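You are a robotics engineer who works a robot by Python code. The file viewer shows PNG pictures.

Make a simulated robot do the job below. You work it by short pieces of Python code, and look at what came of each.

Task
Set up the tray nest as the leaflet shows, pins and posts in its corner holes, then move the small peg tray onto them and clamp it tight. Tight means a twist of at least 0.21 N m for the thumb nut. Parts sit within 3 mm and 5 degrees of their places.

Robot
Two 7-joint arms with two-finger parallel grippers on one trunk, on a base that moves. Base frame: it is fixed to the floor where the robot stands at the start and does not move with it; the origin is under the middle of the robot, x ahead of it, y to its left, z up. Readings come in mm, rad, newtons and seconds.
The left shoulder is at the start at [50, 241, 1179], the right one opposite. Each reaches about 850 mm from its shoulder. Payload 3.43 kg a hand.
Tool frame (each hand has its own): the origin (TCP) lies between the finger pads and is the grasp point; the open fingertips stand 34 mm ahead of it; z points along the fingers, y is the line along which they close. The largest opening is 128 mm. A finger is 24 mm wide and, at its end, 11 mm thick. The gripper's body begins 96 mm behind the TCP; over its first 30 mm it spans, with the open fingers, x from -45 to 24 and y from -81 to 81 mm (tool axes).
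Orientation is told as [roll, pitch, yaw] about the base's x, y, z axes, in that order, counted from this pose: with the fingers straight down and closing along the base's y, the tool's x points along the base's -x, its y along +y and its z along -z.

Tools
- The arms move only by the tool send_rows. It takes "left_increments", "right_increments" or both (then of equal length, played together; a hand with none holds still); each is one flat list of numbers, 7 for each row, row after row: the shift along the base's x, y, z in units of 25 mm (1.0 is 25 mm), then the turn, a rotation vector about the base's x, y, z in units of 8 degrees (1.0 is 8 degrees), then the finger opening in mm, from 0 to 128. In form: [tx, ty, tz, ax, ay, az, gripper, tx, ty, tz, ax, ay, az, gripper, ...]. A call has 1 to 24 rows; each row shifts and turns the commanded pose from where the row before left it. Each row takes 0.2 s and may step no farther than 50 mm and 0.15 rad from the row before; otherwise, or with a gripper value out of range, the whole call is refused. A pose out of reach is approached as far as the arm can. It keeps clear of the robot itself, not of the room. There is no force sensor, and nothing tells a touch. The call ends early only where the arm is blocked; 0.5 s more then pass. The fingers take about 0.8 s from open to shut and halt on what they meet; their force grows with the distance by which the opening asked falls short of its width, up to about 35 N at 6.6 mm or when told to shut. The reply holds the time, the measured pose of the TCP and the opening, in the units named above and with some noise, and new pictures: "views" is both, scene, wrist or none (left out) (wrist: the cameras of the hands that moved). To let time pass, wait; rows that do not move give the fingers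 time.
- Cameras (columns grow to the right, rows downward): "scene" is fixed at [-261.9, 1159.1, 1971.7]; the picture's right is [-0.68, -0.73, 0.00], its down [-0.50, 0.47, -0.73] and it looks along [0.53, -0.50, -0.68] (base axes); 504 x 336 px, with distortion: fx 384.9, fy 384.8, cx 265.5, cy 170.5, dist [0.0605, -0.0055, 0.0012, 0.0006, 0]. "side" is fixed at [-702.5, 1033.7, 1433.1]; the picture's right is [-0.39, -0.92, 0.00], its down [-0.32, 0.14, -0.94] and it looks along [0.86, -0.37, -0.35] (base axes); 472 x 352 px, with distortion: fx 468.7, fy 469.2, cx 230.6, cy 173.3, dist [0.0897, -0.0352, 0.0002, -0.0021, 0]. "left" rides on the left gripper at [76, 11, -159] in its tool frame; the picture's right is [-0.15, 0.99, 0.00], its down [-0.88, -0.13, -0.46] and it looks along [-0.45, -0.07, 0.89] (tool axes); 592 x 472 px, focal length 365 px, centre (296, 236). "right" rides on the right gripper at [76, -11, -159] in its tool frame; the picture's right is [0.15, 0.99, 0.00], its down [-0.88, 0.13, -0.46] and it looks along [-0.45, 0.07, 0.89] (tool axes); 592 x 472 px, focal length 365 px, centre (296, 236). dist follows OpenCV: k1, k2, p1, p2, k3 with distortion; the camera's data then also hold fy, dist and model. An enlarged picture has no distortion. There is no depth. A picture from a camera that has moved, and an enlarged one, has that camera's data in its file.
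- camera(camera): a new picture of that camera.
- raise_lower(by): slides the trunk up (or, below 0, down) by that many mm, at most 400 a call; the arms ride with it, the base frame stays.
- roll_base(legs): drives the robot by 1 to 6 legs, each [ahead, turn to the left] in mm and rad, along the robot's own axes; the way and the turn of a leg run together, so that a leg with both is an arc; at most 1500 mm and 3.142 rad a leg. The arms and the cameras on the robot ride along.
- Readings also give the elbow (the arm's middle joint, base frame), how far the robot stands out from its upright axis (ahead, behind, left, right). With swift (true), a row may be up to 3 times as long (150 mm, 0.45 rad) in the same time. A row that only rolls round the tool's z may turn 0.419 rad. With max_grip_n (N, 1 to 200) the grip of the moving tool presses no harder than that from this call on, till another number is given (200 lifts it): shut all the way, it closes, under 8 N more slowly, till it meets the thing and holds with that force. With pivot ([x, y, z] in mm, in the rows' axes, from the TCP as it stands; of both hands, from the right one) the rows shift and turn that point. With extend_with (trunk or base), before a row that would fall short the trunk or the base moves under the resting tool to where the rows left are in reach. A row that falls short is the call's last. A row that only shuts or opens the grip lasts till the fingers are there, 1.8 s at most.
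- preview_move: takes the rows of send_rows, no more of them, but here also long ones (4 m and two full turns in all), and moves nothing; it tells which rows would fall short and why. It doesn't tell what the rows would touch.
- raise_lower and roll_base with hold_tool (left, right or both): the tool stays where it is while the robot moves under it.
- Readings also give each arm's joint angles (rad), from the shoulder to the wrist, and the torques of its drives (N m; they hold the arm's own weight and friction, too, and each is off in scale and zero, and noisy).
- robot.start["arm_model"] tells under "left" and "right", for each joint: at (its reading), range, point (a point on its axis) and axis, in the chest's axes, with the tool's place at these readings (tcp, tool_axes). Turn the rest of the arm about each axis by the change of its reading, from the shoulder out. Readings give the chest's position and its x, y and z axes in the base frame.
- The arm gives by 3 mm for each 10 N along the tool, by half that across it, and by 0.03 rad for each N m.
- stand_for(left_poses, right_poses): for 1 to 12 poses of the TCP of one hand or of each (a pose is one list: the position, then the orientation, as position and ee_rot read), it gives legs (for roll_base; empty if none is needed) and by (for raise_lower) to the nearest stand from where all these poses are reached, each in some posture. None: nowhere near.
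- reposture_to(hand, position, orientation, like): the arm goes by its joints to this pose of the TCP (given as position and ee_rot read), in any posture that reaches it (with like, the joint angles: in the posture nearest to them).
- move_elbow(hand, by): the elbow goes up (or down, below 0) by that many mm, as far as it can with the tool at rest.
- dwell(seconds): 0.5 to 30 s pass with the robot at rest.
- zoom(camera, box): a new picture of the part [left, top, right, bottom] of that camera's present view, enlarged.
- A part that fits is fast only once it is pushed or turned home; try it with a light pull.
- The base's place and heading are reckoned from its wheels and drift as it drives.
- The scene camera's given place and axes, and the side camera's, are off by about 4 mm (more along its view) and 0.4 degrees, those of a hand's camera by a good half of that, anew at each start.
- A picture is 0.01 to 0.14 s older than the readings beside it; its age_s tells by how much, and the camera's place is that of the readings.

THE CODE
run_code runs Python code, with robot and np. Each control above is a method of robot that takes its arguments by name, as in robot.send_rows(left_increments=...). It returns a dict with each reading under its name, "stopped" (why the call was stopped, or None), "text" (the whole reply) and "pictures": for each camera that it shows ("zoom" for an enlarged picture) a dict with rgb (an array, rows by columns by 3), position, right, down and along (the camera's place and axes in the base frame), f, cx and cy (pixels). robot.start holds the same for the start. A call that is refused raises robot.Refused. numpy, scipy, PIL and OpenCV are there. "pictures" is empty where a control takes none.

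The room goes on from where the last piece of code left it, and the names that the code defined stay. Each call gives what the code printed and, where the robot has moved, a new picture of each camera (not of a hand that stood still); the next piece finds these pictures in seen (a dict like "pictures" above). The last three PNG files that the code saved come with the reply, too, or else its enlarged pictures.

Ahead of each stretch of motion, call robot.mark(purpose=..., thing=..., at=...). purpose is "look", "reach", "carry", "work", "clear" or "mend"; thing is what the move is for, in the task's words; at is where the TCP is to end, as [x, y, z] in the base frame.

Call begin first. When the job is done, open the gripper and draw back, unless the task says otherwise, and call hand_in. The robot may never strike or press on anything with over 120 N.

Request:
begin()

```text
The code runs in /workdir/runs/start0.
t: 0.0
left_position: [325.6, 436.2, 1175.4]
left_ee_rot: [0.001, -0.002, 0.001]
left_width: 127.8
left_joint angles: [0.19, 2.133, 0.141, 1.808, 2.201, -1.744, 0.281]
left_joint torques: [4.57, 10.27, 5.19, -3.8, 0.02, -0.06, -0.1]
left_elbow: [40.5, 501.1, 1345.1]
right_position: [301.6, 40.1, 1171.9]
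right_ee_rot: [0.001, -0.001, 0.001]
right_width: 127.9
right_joint angles: [1.929, 0.04, -1.166, 1.655, -1.152, 1.93, -1.375]
right_joint torques: [11.26, 1.3, 5.41, -1.63, 0.06, -0.07, -0.05]
right_elbow: [337.6, -237.1, 1295.2]
trunk travel left (down, up): [-350.0, 51.0]
robot x, y, heading: [1.1, 1.1, -0.002]
stands out: [401.0, 280.0, 571.0, 301.0]
chest position: [-0.2, 0.0, 1179.6]
chest axes: [[1.0, 0.0, 0.0], [0.0, 1.0, 0.0], [0.0, 0.0, 1.0]]
at 0 s; pictures: scene, right, left, side
```

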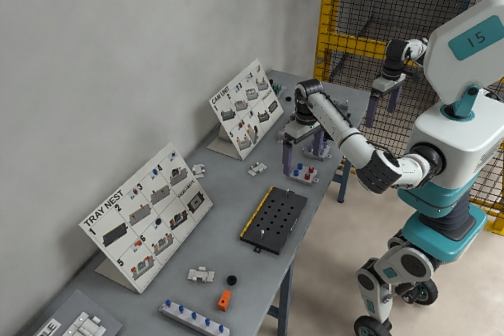

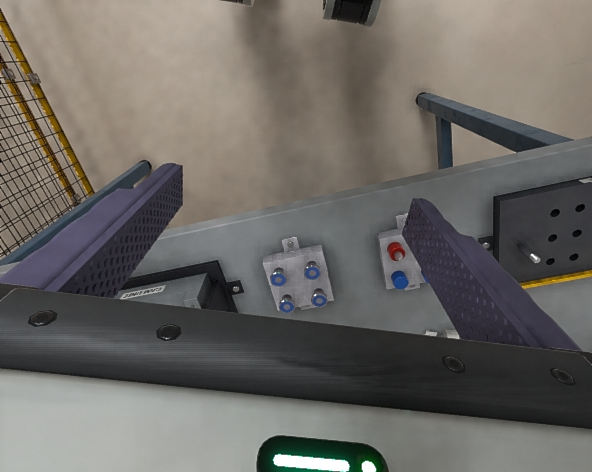

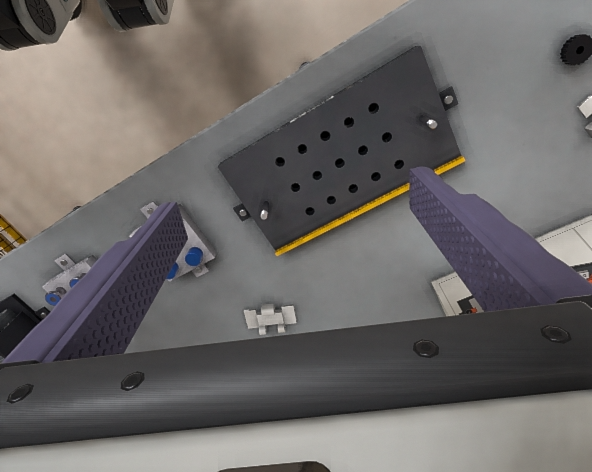

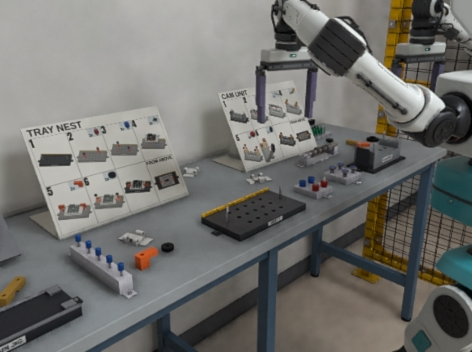

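```python
from PIL import Image
print(robot.start.keys())
print(robot.start['arm_model'])
def save(p,name):
    Image.fromarray(np.asarray(p['rgb']).astype(np.uint8)).save(name)
r=robot.zoom(camera='side',box=[15,95,205,245]); print(r['text']); print({k:v for k,v in r['pictures']['zoom'].items() if k!='rgb'}, r['pictures']['zoom']['rgb'].shape)
save(r['pictures']['zoom'],'a.png')
r=robot.zoom(camera='scene',box=[70,135,225,300]); save(r['pictures']['zoom'],'b.png')
```

```text
dict_keys(['stopped', 'text', 't', 'left_position', 'left_ee_rot', 'left_width', 'left_joint angles', 'left_joint torques', 'left_elbow', 'right_position', 'right_ee_rot', 'right_width', 'right_joint angles', 'right_joint torques', 'right_elbow', 'trunk travel left (down, up)', 'robot x, y, heading', 'stands out', 'chest position', 'chest axes', 'pictures', 'arm_model'])
{'left': {'at': [0.19111, 2.13297, 0.1405, 1.80746, 2.20016, -1.74376, 0.28013], 'range': [[-1.15192, 2.96706], [-0.40143, 2.56563], [-2.56563, 2.56563], [0.03491, 2.51327], [-2.86234, 2.86234], [-2.00713, 2.00713], [-3.00197, 3.00197]], 'point': [[50.0, 176.7, 0.0], [50.0, 241.1, 0.0], [40.6, 319.8, 48.7], [37.6, 501.9, 168.3], [131.0, 492.0, 196.6], [324.2, 436.8, 231.9], [324.2, 436.8, 176.9]], 'axis': [[0.0, -1.0, 0.0], [0.9818, 0.0, 0.1899], [0.1012, -0.8461, -0.5234], [0.2966, 0.5278, -0.7959], [-0.9469, 0.2709, -0.1732], [-0.275, -0.9614, -0.0004], [-0.0012, -0.0001, 1.0]], 'slides': [False, False, False, False, False, False, False], 'tcp': [324.5, 436.8, -4.1], 'tool_axes': [[-1.0, -0.0016, -0.0012], [-0.0016, 1.0, 0.0001], [0.0012, 0.0001, -1.0]]}, 'right': {'at': [1.92841, 0.04067, -1.16536, 1.65527, -1.15192, 1.92999, -1.37549], 'range': [[-1.15192, 2.96706], [-0.40143, 2.56563], [-2.56563, 2.56563], [0.03491, 2.51327],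 [-2.86234, 2.86234], [-2.00713, 2.00713], [-3.00197, 3.00197]], 'point': [[50.0, -176.8, 0.0], [50.0, -241.2, 0.0], [137.0, -244.9, 32.5], [338.1, -235.4, 116.1], [339.1, -146.5, 157.4], [302.1, 40.9, 229.2], [302.1, 40.9, 174.2]], 'axis': [[0.0, -1.0, 0.0], [0.35, 0.0, -0.9368], [0.936, -0.0406, 0.3497], [-0.3366, -0.3941, 0.8552], [-0.1817, 0.9183, 0.3517], [-0.981, -0.1941, 0.0], [0.0, 0.0003, -1.0]], 'slides': [False, False, False, False, False, False, False], 'tcp': [302.0, 40.9, -6.8], 'tool_axes': [[-1.0, 0.0, 0.0], [0.0, 1.0, 0.0003], [0.0, 0.0003, -1.0]]}}
2.35 times; it has an f, cx and cy of its own
{'position': array([-702.5, 1033.7, 1433.1]), 'right': array([-0.3922, -0.9199,  0.    ]), 'down': array([-0.3208,  0.1368, -0.9372]), 'along': array([ 0.8621, -0.3676, -0.3487]), 'f': 1100.3, 'cx': 514.0, 'cy': 183.0, 'age_s': 0.102} (351, 472, 3)
at 0 s; pictures: a.png, b.png
```

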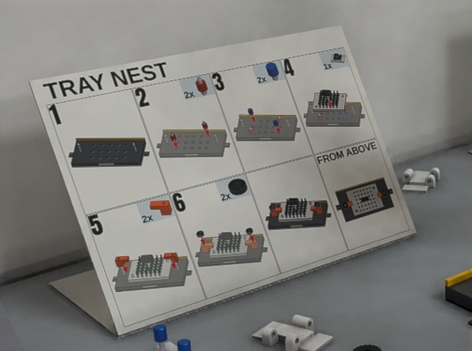

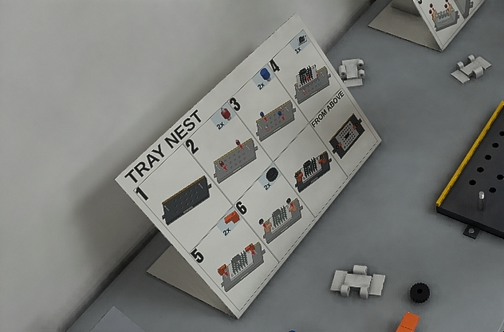

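```python
def zm(cam,box,name=None,up=2):
    r=robot.zoom(camera=cam,box=box); p=r['pictures']['zoom']
    if name:
        im=Image.fromarray(np.asarray(p['rgb']).astype(np.uint8))
        if up!=1: im=im.resize((im.width*up,im.height*up),Image.LANCZOS)
        im.save(name)
    return p
zm('side',[30,118,110,178],'a.png');zm('side',[100,108,180,168],'b.png');zm('side',[45,170,125,230],'c.png')
```

```text
at 0 s; pictures: a.png, b.png, c.png
```

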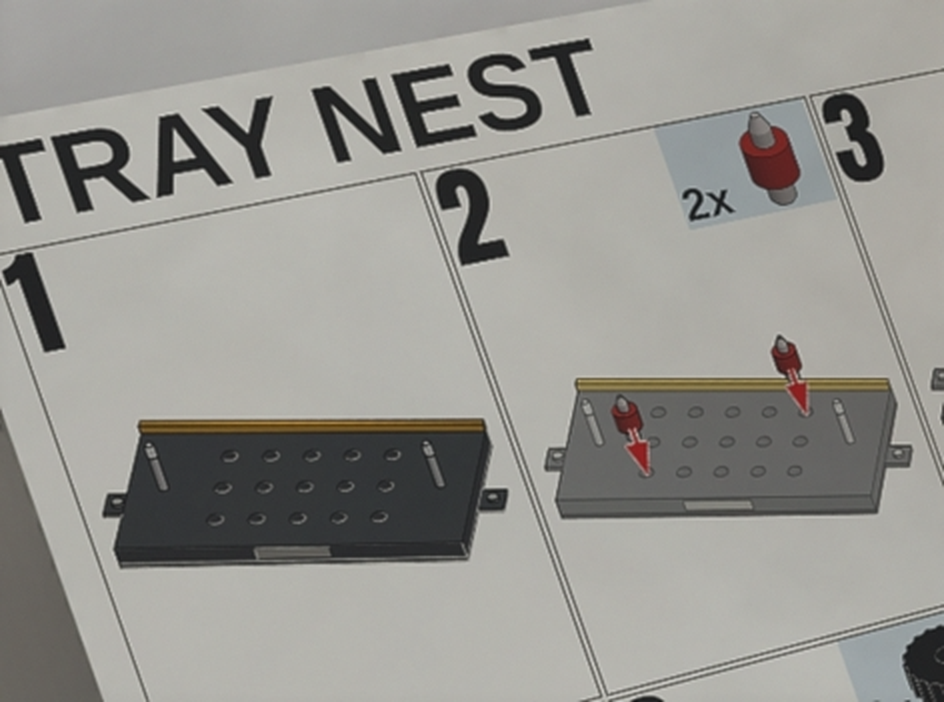

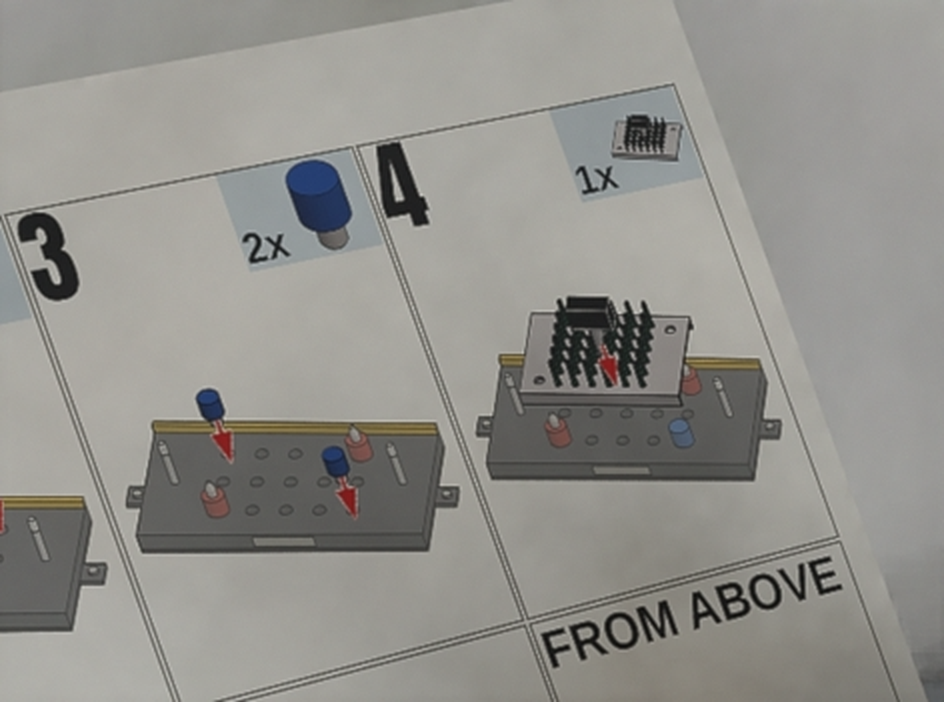

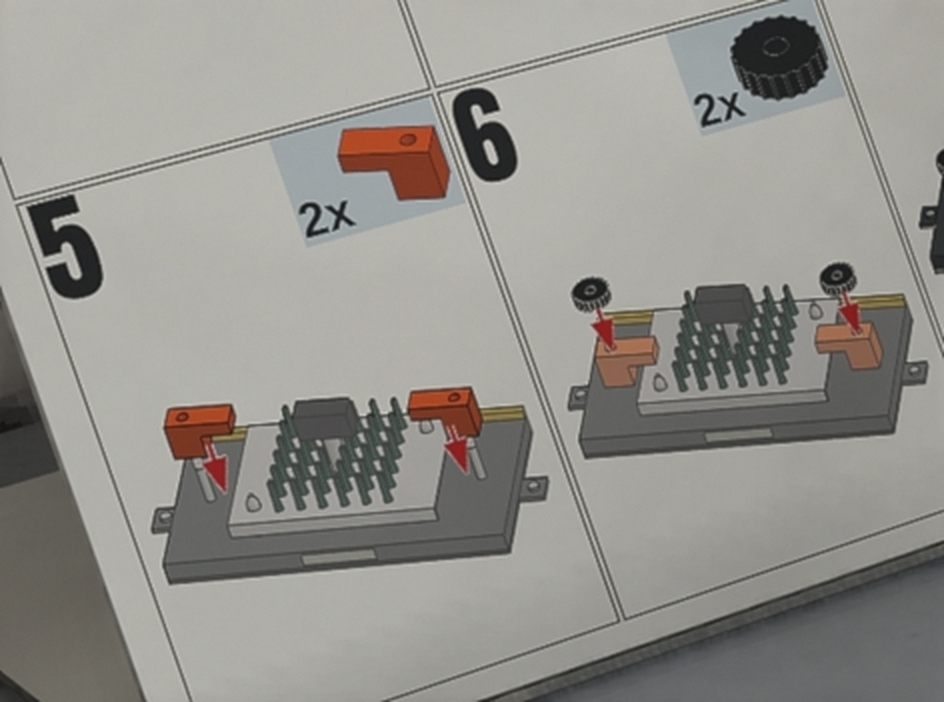

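```python
zm('side',[115,150,195,210],'a.png');zm('side',[280,115,420,215],'b.png');zm('side',[60,215,200,315],'c.png')
```

```text
at 0 s; pictures: a.png, b.png, c.png
```

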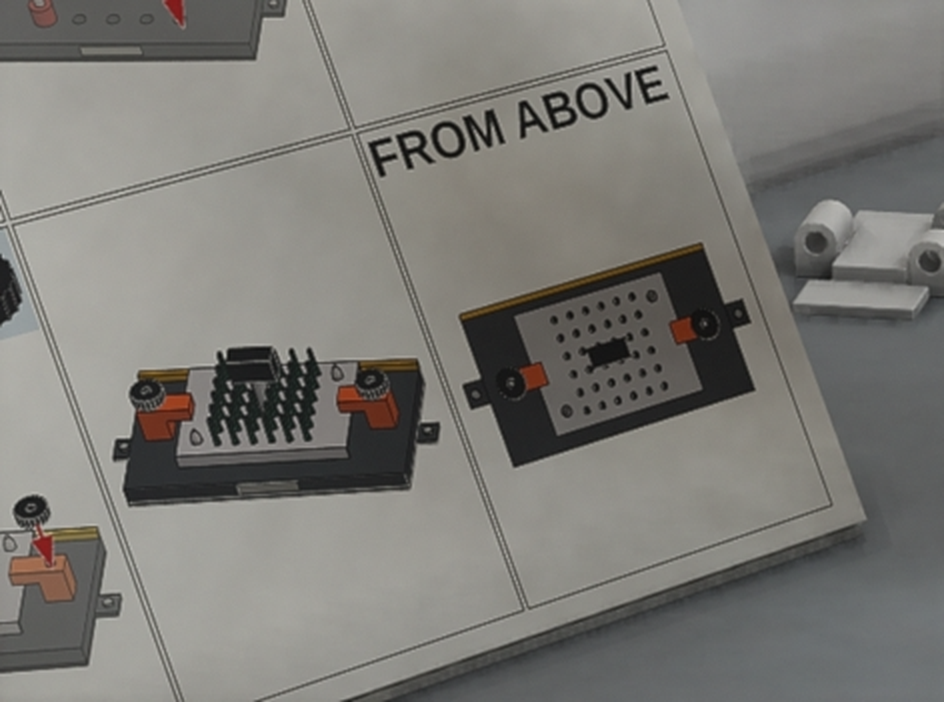

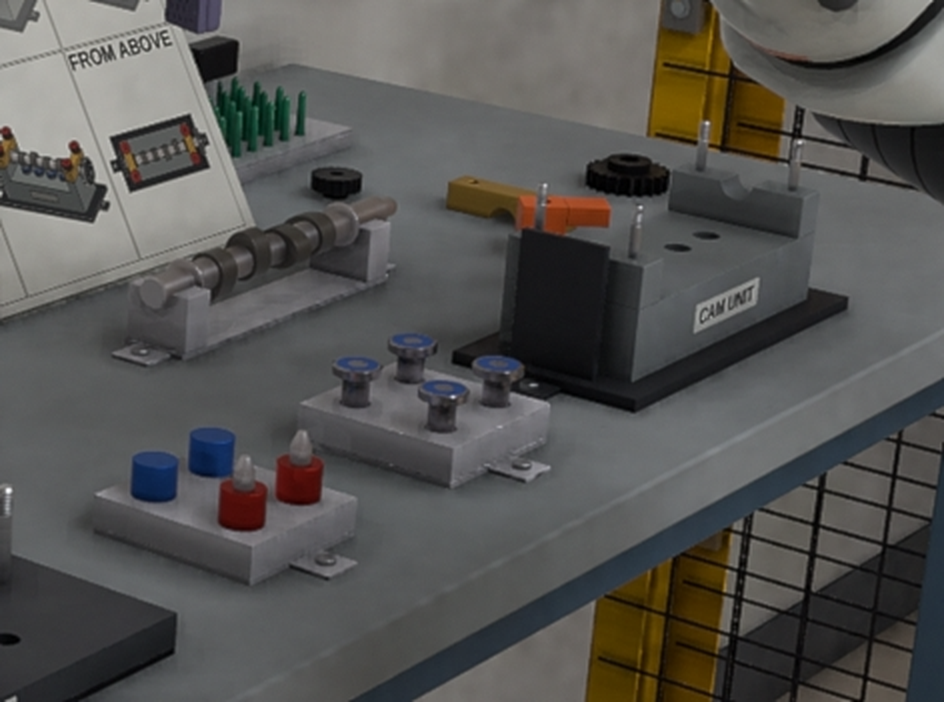

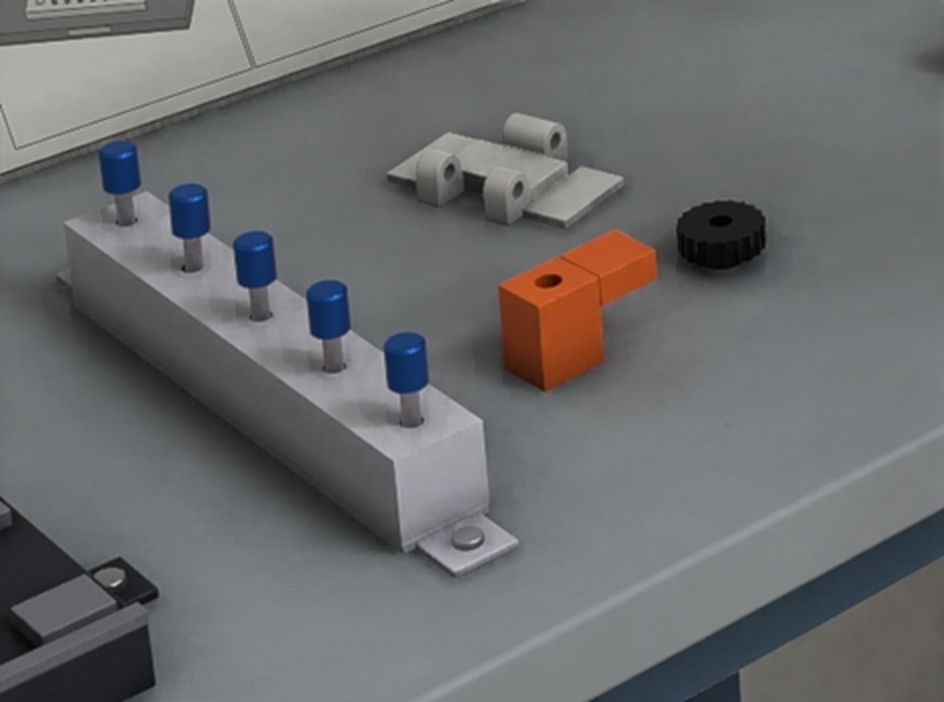

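```python
zm('scene',[240,50,375,140],'a.png');zm('scene',[230,130,350,210],'b.png');zm('scene',[215,180,335,260],'c.png')
```

```text
at 0 s; pictures: a.png, b.png, c.png
```

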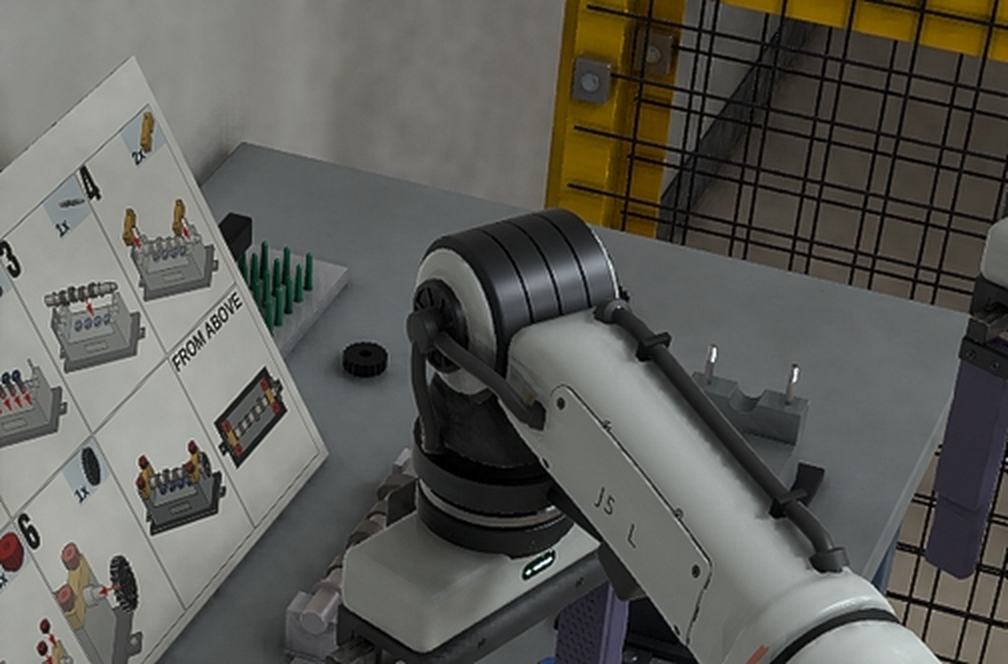

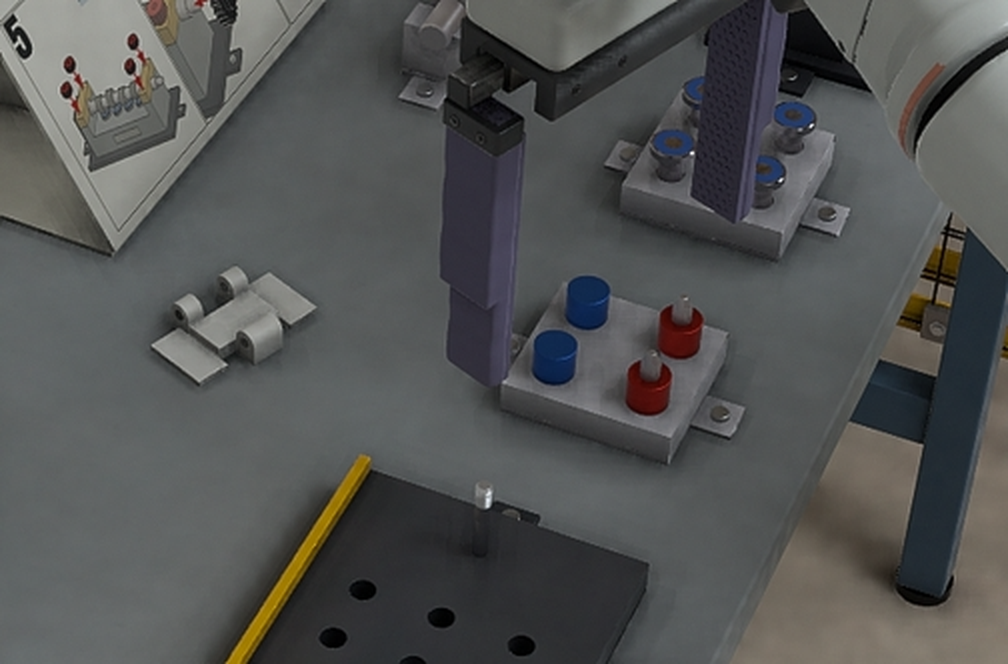

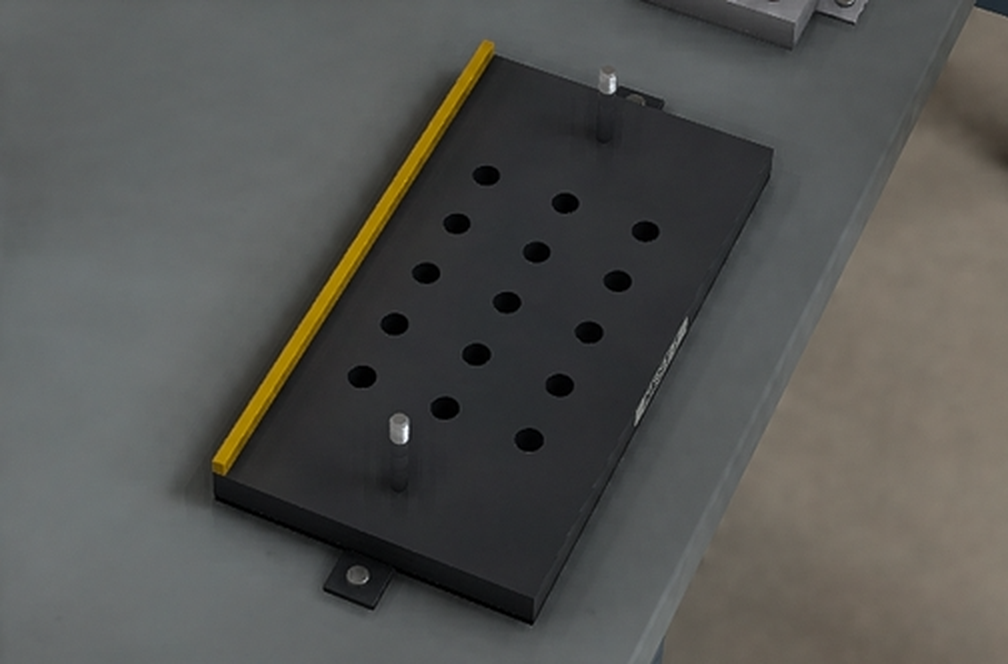

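```python
zm('scene',[0,240,144,336],'a.png');zm('scene',[140,250,260,336],'b.png');zm('side',[0,210,160,352],'c.png')
```

```text
at 0 s; pictures: a.png, b.png, c.png
```

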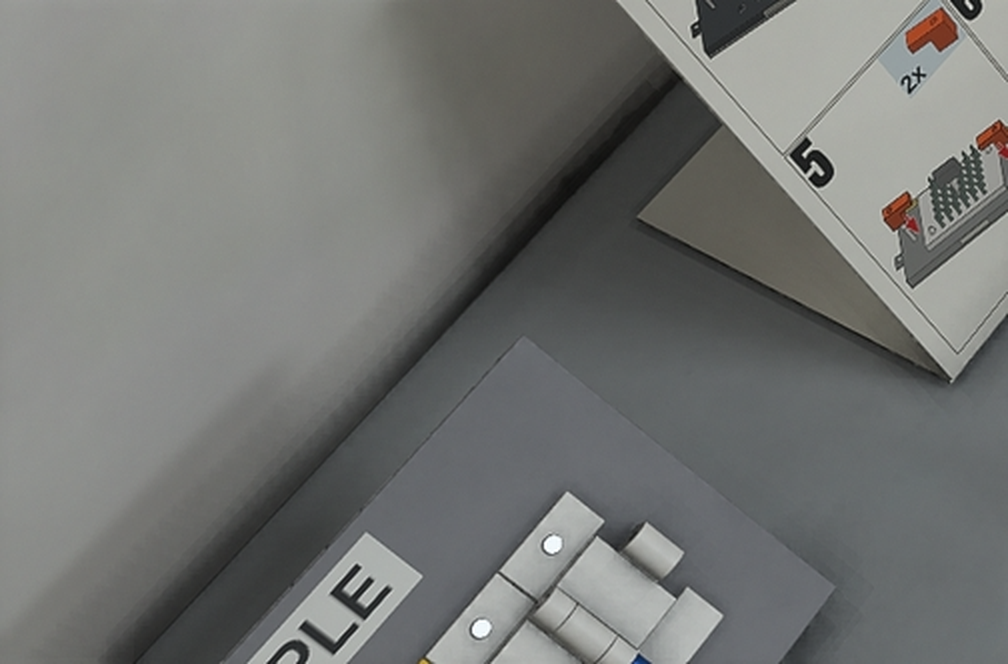

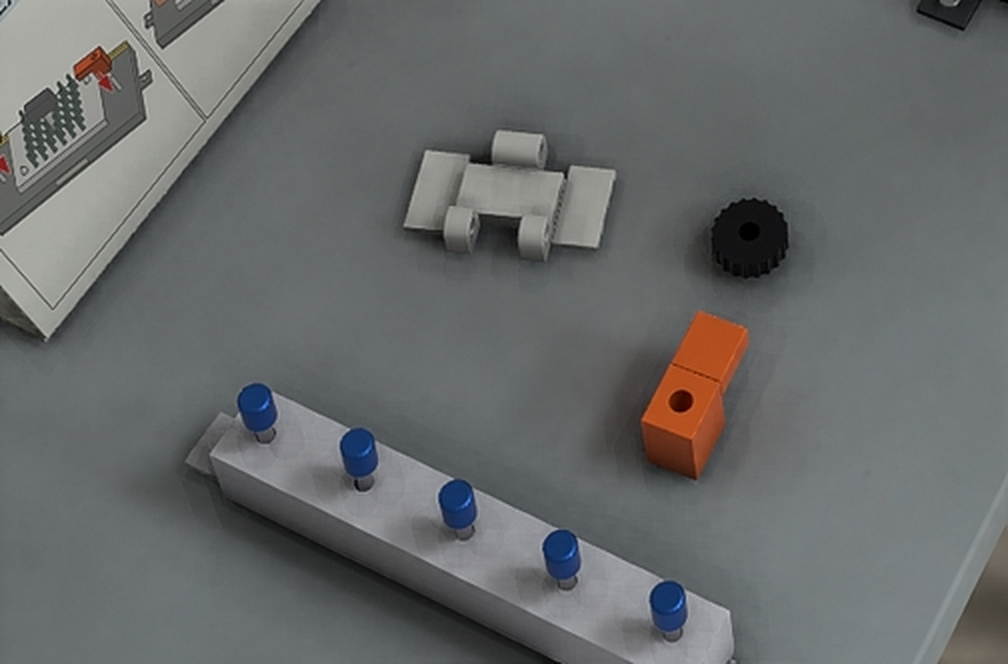

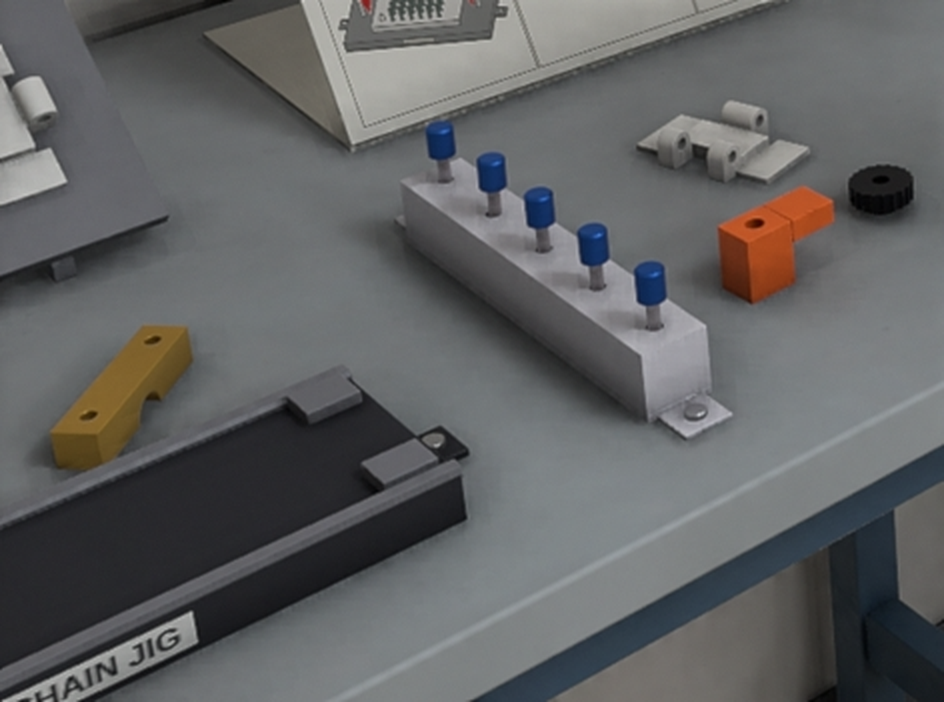

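```python
import cv2, json
from scipy.spatial.transform import Rotation as Rot
from scipy.optimize import least_squares
np.set_printoptions(precision=2,suppress=True,linewidth=160)
P={}
P['Ln']=zm('left',[205,35,485,265],'a.png')
P['Rn']=zm('right',[360,160,592,345],'b.png')
P['Lp']=zm('left',[30,180,240,345],'c.png')
for k,p in P.items(): print(k,{a:b for a,b in p.items() if a!='rgb'},p['rgb'].shape)
for k,p in robot.start['pictures'].items(): print(k,{a:b for a,b in p.items() if a!='rgb'},p['rgb'].shape)
```

```text
Ln {'position': array([ 248. ,  448.6, 1332.1]), 'right': array([0.14, 0.99, 0.  ]), 'down': array([ 0.88, -0.13,  0.46]), 'along': array([ 0.45, -0.06, -0.89]), 'f': 748.6, 'cx': 195.4, 'cy': 412.5, 'age_s': 0.109} (472, 592, 3)
Rn {'position': array([ 224.7,   29.4, 1330.8]), 'right': array([-0.15,  0.99,  0.  ]), 'down': array([0.88, 0.13, 0.46]), 'along': array([ 0.45,  0.07, -0.89]), 'f': 930.6, 'cx': -163.2, 'cy': 193.9, 'age_s': 0.109} (472, 592, 3)
Lp {'position': array([ 248. ,  448.6, 1332.1]), 'right': array([0.14, 0.99, 0.  ]), 'down': array([ 0.88, -0.13,  0.46]), 'along': array([ 0.45, -0.06, -0.89]), 'f': 1028.3, 'cx': 749.9, 'cy': 161.3, 'age_s': 0.109} (472, 592, 3)
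scene {'position': array([-261.9, 1159.1, 1971.7]), 'right': array([-0.68, -0.73,  0.  ]), 'down': array([-0.5 ,  0.47, -0.73]), 'along': array([ 0.53, -0.5 , -0.68]), 'f': 384.9, 'cx': 265.5, 'cy': 170.5, 'fy': 384.8, 'dist': array([ 0.06, -0.01,  0.  ,  0.  ,  0.  ]), 'model': 'radial', 'age_s': 0.1} (336, 504, 3)
right {'position': array([ 224.7,   29.4, 1330.8]), 'right': array([-0.15,  0.99,  0.  ]), 'down': array([0.88, 0.13, 0.46]), 'along': array([ 0.45,  0.07, -0.89]), 'f': 364.8, 'cx': 296.0, 'cy': 236.0, 'age_s': 0.109} (472, 592, 3)
left {'position': array([ 248. ,  448.6, 1332.1]), 'right': array([0.14, 0.99, 0.  ]), 'down': array([ 0.88, -0.13,  0.46]), 'along': array([ 0.45, -0.06, -0.89]), 'f': 364.8, 'cx': 296.0, 'cy': 236.0, 'age_s': 0.109} (472, 592, 3)
side {'position': array([-702.5, 1033.7, 1433.1]), 'right': array([-0.39, -0.92,  0.  ]), 'down': array([-0.32,  0.14, -0.94]), 'along': array([ 0.86, -0.37, -0.35]), 'f': 468.7, 'cx': 230.6, 'cy': 173.3, 'fy': 469.2, 'dist': array([ 0.09, -0.04,  0.  , -0.  ,  0.  ]), 'model': 'radial', 'age_s': 0.102} (352, 472, 3)
at 0 s; pictures: a.png, b.png, c.png
```

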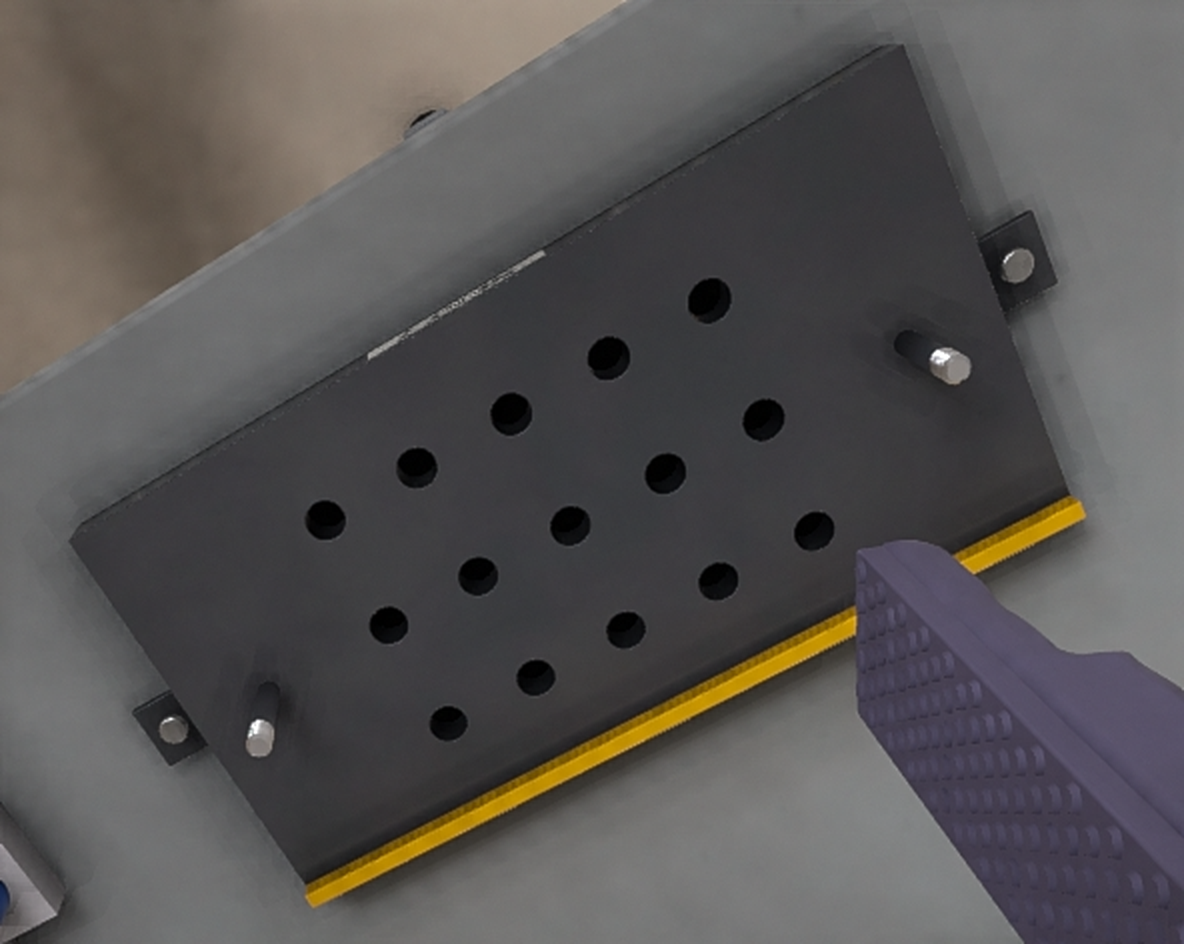

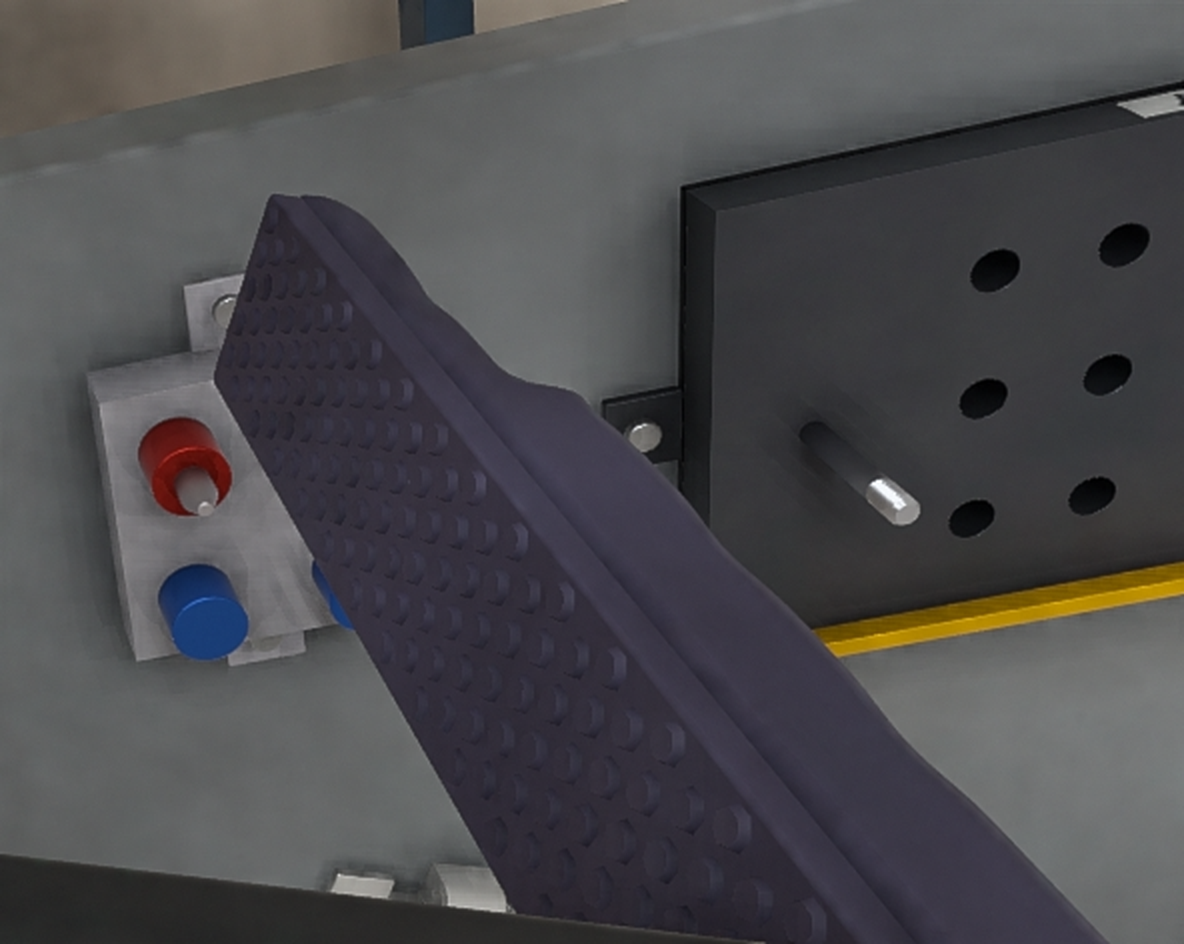

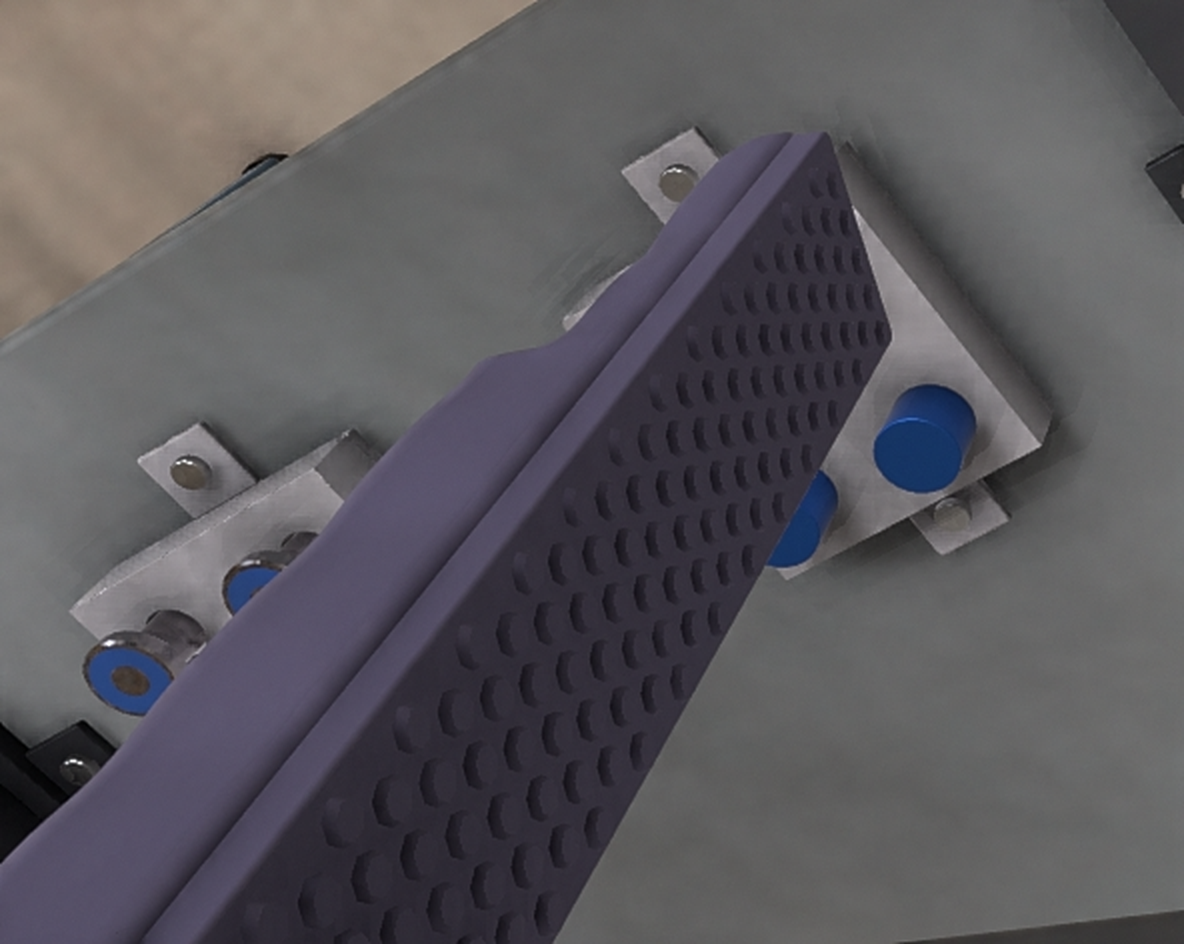

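```python
P['Sn']=zm('scene',[215,180,335,260],None)
P['Dn']=zm('side',[195,175,315,255],'a.png')
P['Dp']=zm('side',[280,115,420,215],None)
P['Sp']=zm('scene',[230,130,350,210],None)
def ray(p,u,v):
    d=p['along']+p['right']*(u-p['cx'])/p['f']+p['down']*(v-p['cy'])/p['f']
    return np.array(p['position'],float), d/np.linalg.norm(d)
def proj(p,X):
    d=np.asarray(X,float)-p['position']; z=d@p['along']
    return np.stack([p['cx']+p['f']*(d@p['right'])/z, p['cy']+p['f']*(d@p['down'])/z],-1)
def onz(p,u,v,z):
    o,d=ray(p,u,v); return o+d*(z-o[2])/d[2]
def tri(obs):
    A=np.zeros((3,3));b=np.zeros(3);rs=[]
    for p,u,v in obs:
        o,d=ray(p,u,v);M=np.eye(3)-np.outer(d,d);A+=M;b+=M@o;rs.append((o,M))
    X=np.linalg.solve(A,b); return X,[round(float(np.linalg.norm(M@(X-o))),1) for o,M in rs]
def h(p,u,v): return (P[p] if isinstance(p,str) else p,u/2,v/2)
print('hole far right',tri([h('Ln',448,723),h('Rn',971,518),h('Sn',486,175)]))
print('hole near right',tri([h('Ln',325,520),h('Rn',995,270),h('Sn',645,231)]))
print('hole near left',tri([h('Ln',709,300),h('Sn',529,439)]))
print('hole far left',tri([h('Ln',814,530),h('Sn',362,376)]))
print('stud R top',tri([h('Ln',260,744),h('Rn',904,511),h('Sn',608,73)]))
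print('stud L top',tri([h('Ln',954,369),h('Sn',399,421)]))
print('blue R top',tri([h('Rn',210,628),h('Sp',588,293),h('Dp',212,437)]))
print('blue L top',tri([h('Lp',918,455),h('Sp',554,347),h('Dp',154,461)]))
print('red R tip',tri([h('Rn',206,509),h('Sp',685,298),h('Dp',301,432)]))
print('red L tip',tri([h('Sp',653,353),h('Dp',244,458)]))
```

```text
hole far right (array([451.54, 446.  , 864.05]), [6.3, 4.6, 6.8])
hole near right (array([376.34, 416.1 , 864.41]), [6.3, 4.7, 7.6])
hole near left (array([331.52, 537.67, 858.29]), [5.4, 5.4])
hole far left (array([407.74, 567.62, 856.74]), [4.6, 4.6])
stud R top (array([430.9 , 388.37, 908.16]), [6.3, 4.2, 6.8])
stud L top (array([352.09, 596.14, 902.17]), [4.7, 4.7])
blue R top (array([511.6 , 232.77, 881.56]), [4.3, 5.1, 4.4])
blue L top (array([497.6 , 270.12, 880.93]), [7.3, 7.3, 2.8])
red R tip (array([464.49, 214.12, 897.68]), [4.9, 4.9, 4.1])
red L tip (array([450.07, 256.55, 898.88]), [3.4, 3.4])
at 0 s; pictures: a.png
```

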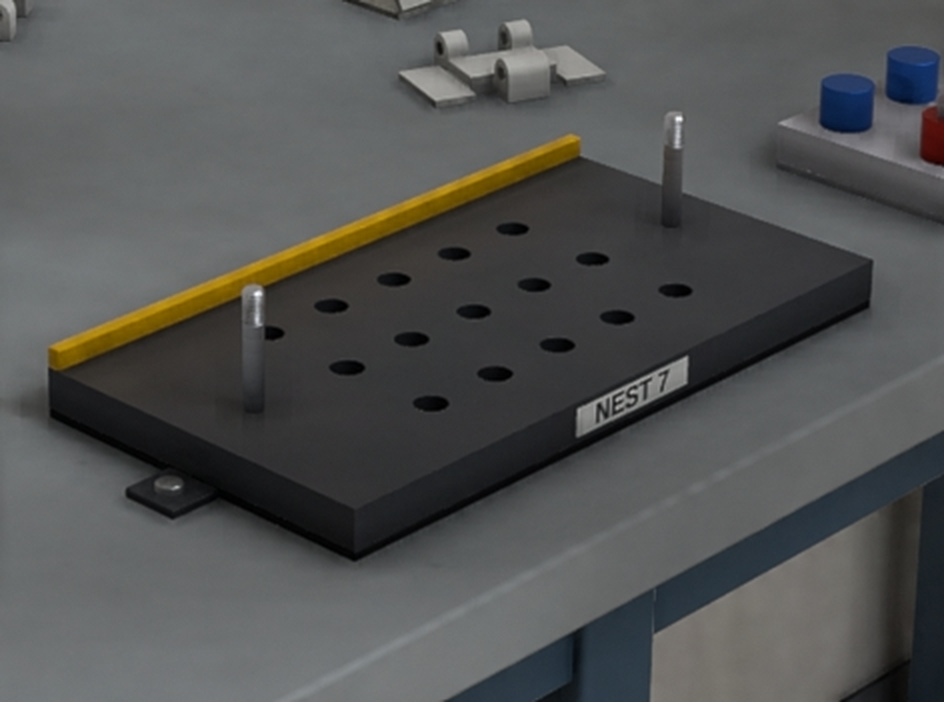

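```python
np.set_printoptions(precision=4,suppress=True,linewidth=170)
for i in range(5):
    r=robot.camera(camera='left'); p=r['pictures']['left']
    print(p['position'],p['along'],p['right'],p['down'])
print(r.keys()); print(r['text'])
for i in range(3):
    r=robot.camera(camera='right'); p=r['pictures']['right']
    print(p['position'],p['along'],p['right'],p['down'])
print([m for m in dir(robot) if not m.startswith('_')])
r=robot.preview_move(left_increments=[0,0,0,0,0,0,128]); print(r)
```

```text
[ 248.   448.6 1332.1] [ 0.4524 -0.0638 -0.8896] [0.1435 0.9897 0.0019] [ 0.8803 -0.1285  0.4568]
[ 248.   448.6 1332.1] [ 0.4524 -0.0638 -0.8896] [0.1435 0.9897 0.0019] [ 0.8803 -0.1285  0.4568]
[ 248.   448.6 1332.1] [ 0.4524 -0.0638 -0.8896] [0.1435 0.9897 0.0019] [ 0.8803 -0.1285  0.4568]
[ 248.   448.6 1332.1] [ 0.4524 -0.0638 -0.8896] [0.1435 0.9897 0.0019] [ 0.8803 -0.1285  0.4568]
[ 248.   448.6 1332.1] [ 0.4524 -0.0638 -0.8896] [0.1435 0.9897 0.0019] [ 0.8803 -0.1285  0.4568]
dict_keys(['stopped', 'text', 'taken', 'pictures'])
taken
[ 224.7   29.4 1330.8] [ 0.4511  0.0693 -0.8898] [-0.1493  0.9888  0.0013] [0.8799 0.1323 0.4563]
[ 224.7   29.4 1330.8] [ 0.4511  0.0693 -0.8898] [-0.1493  0.9888  0.0013] [0.8799 0.1323 0.4563]
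[ 224.7   29.4 1330.8] [ 0.4511  0.0693 -0.8898] [-0.1493  0.9888  0.0013] [0.8799 0.1323 0.4563]
['Refused', 'start']
{'stopped': None, 'text': 'every row is in reach', 'every row is in reach': '', 'pictures': {}}
at 0 s; pictures: scene, side
```

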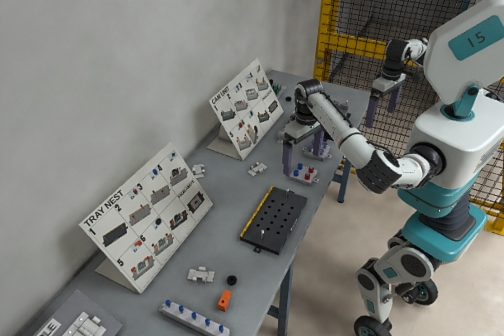

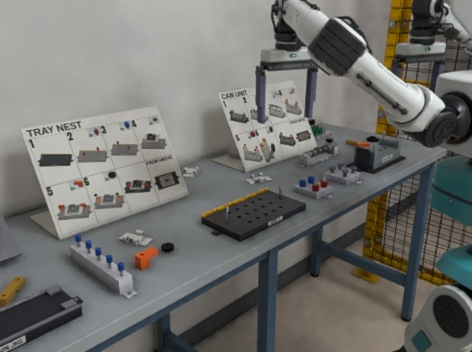

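```python
P['Dt']=zm('side',[295,108,375,168],'a.png')
P['St']=zm('scene',[245,65,329,121],'b.png')
P['Rc']=zm('right',[60,215,345,345],'c.png')
P['Dl']=zm('side',[60,215,200,315],None)
P['Sl']=zm('scene',[140,250,260,336],None)
P['Sfar']=zm('scene',[240,50,375,140],None)
```

```text
at 0 s; pictures: a.png, b.png, c.png
```

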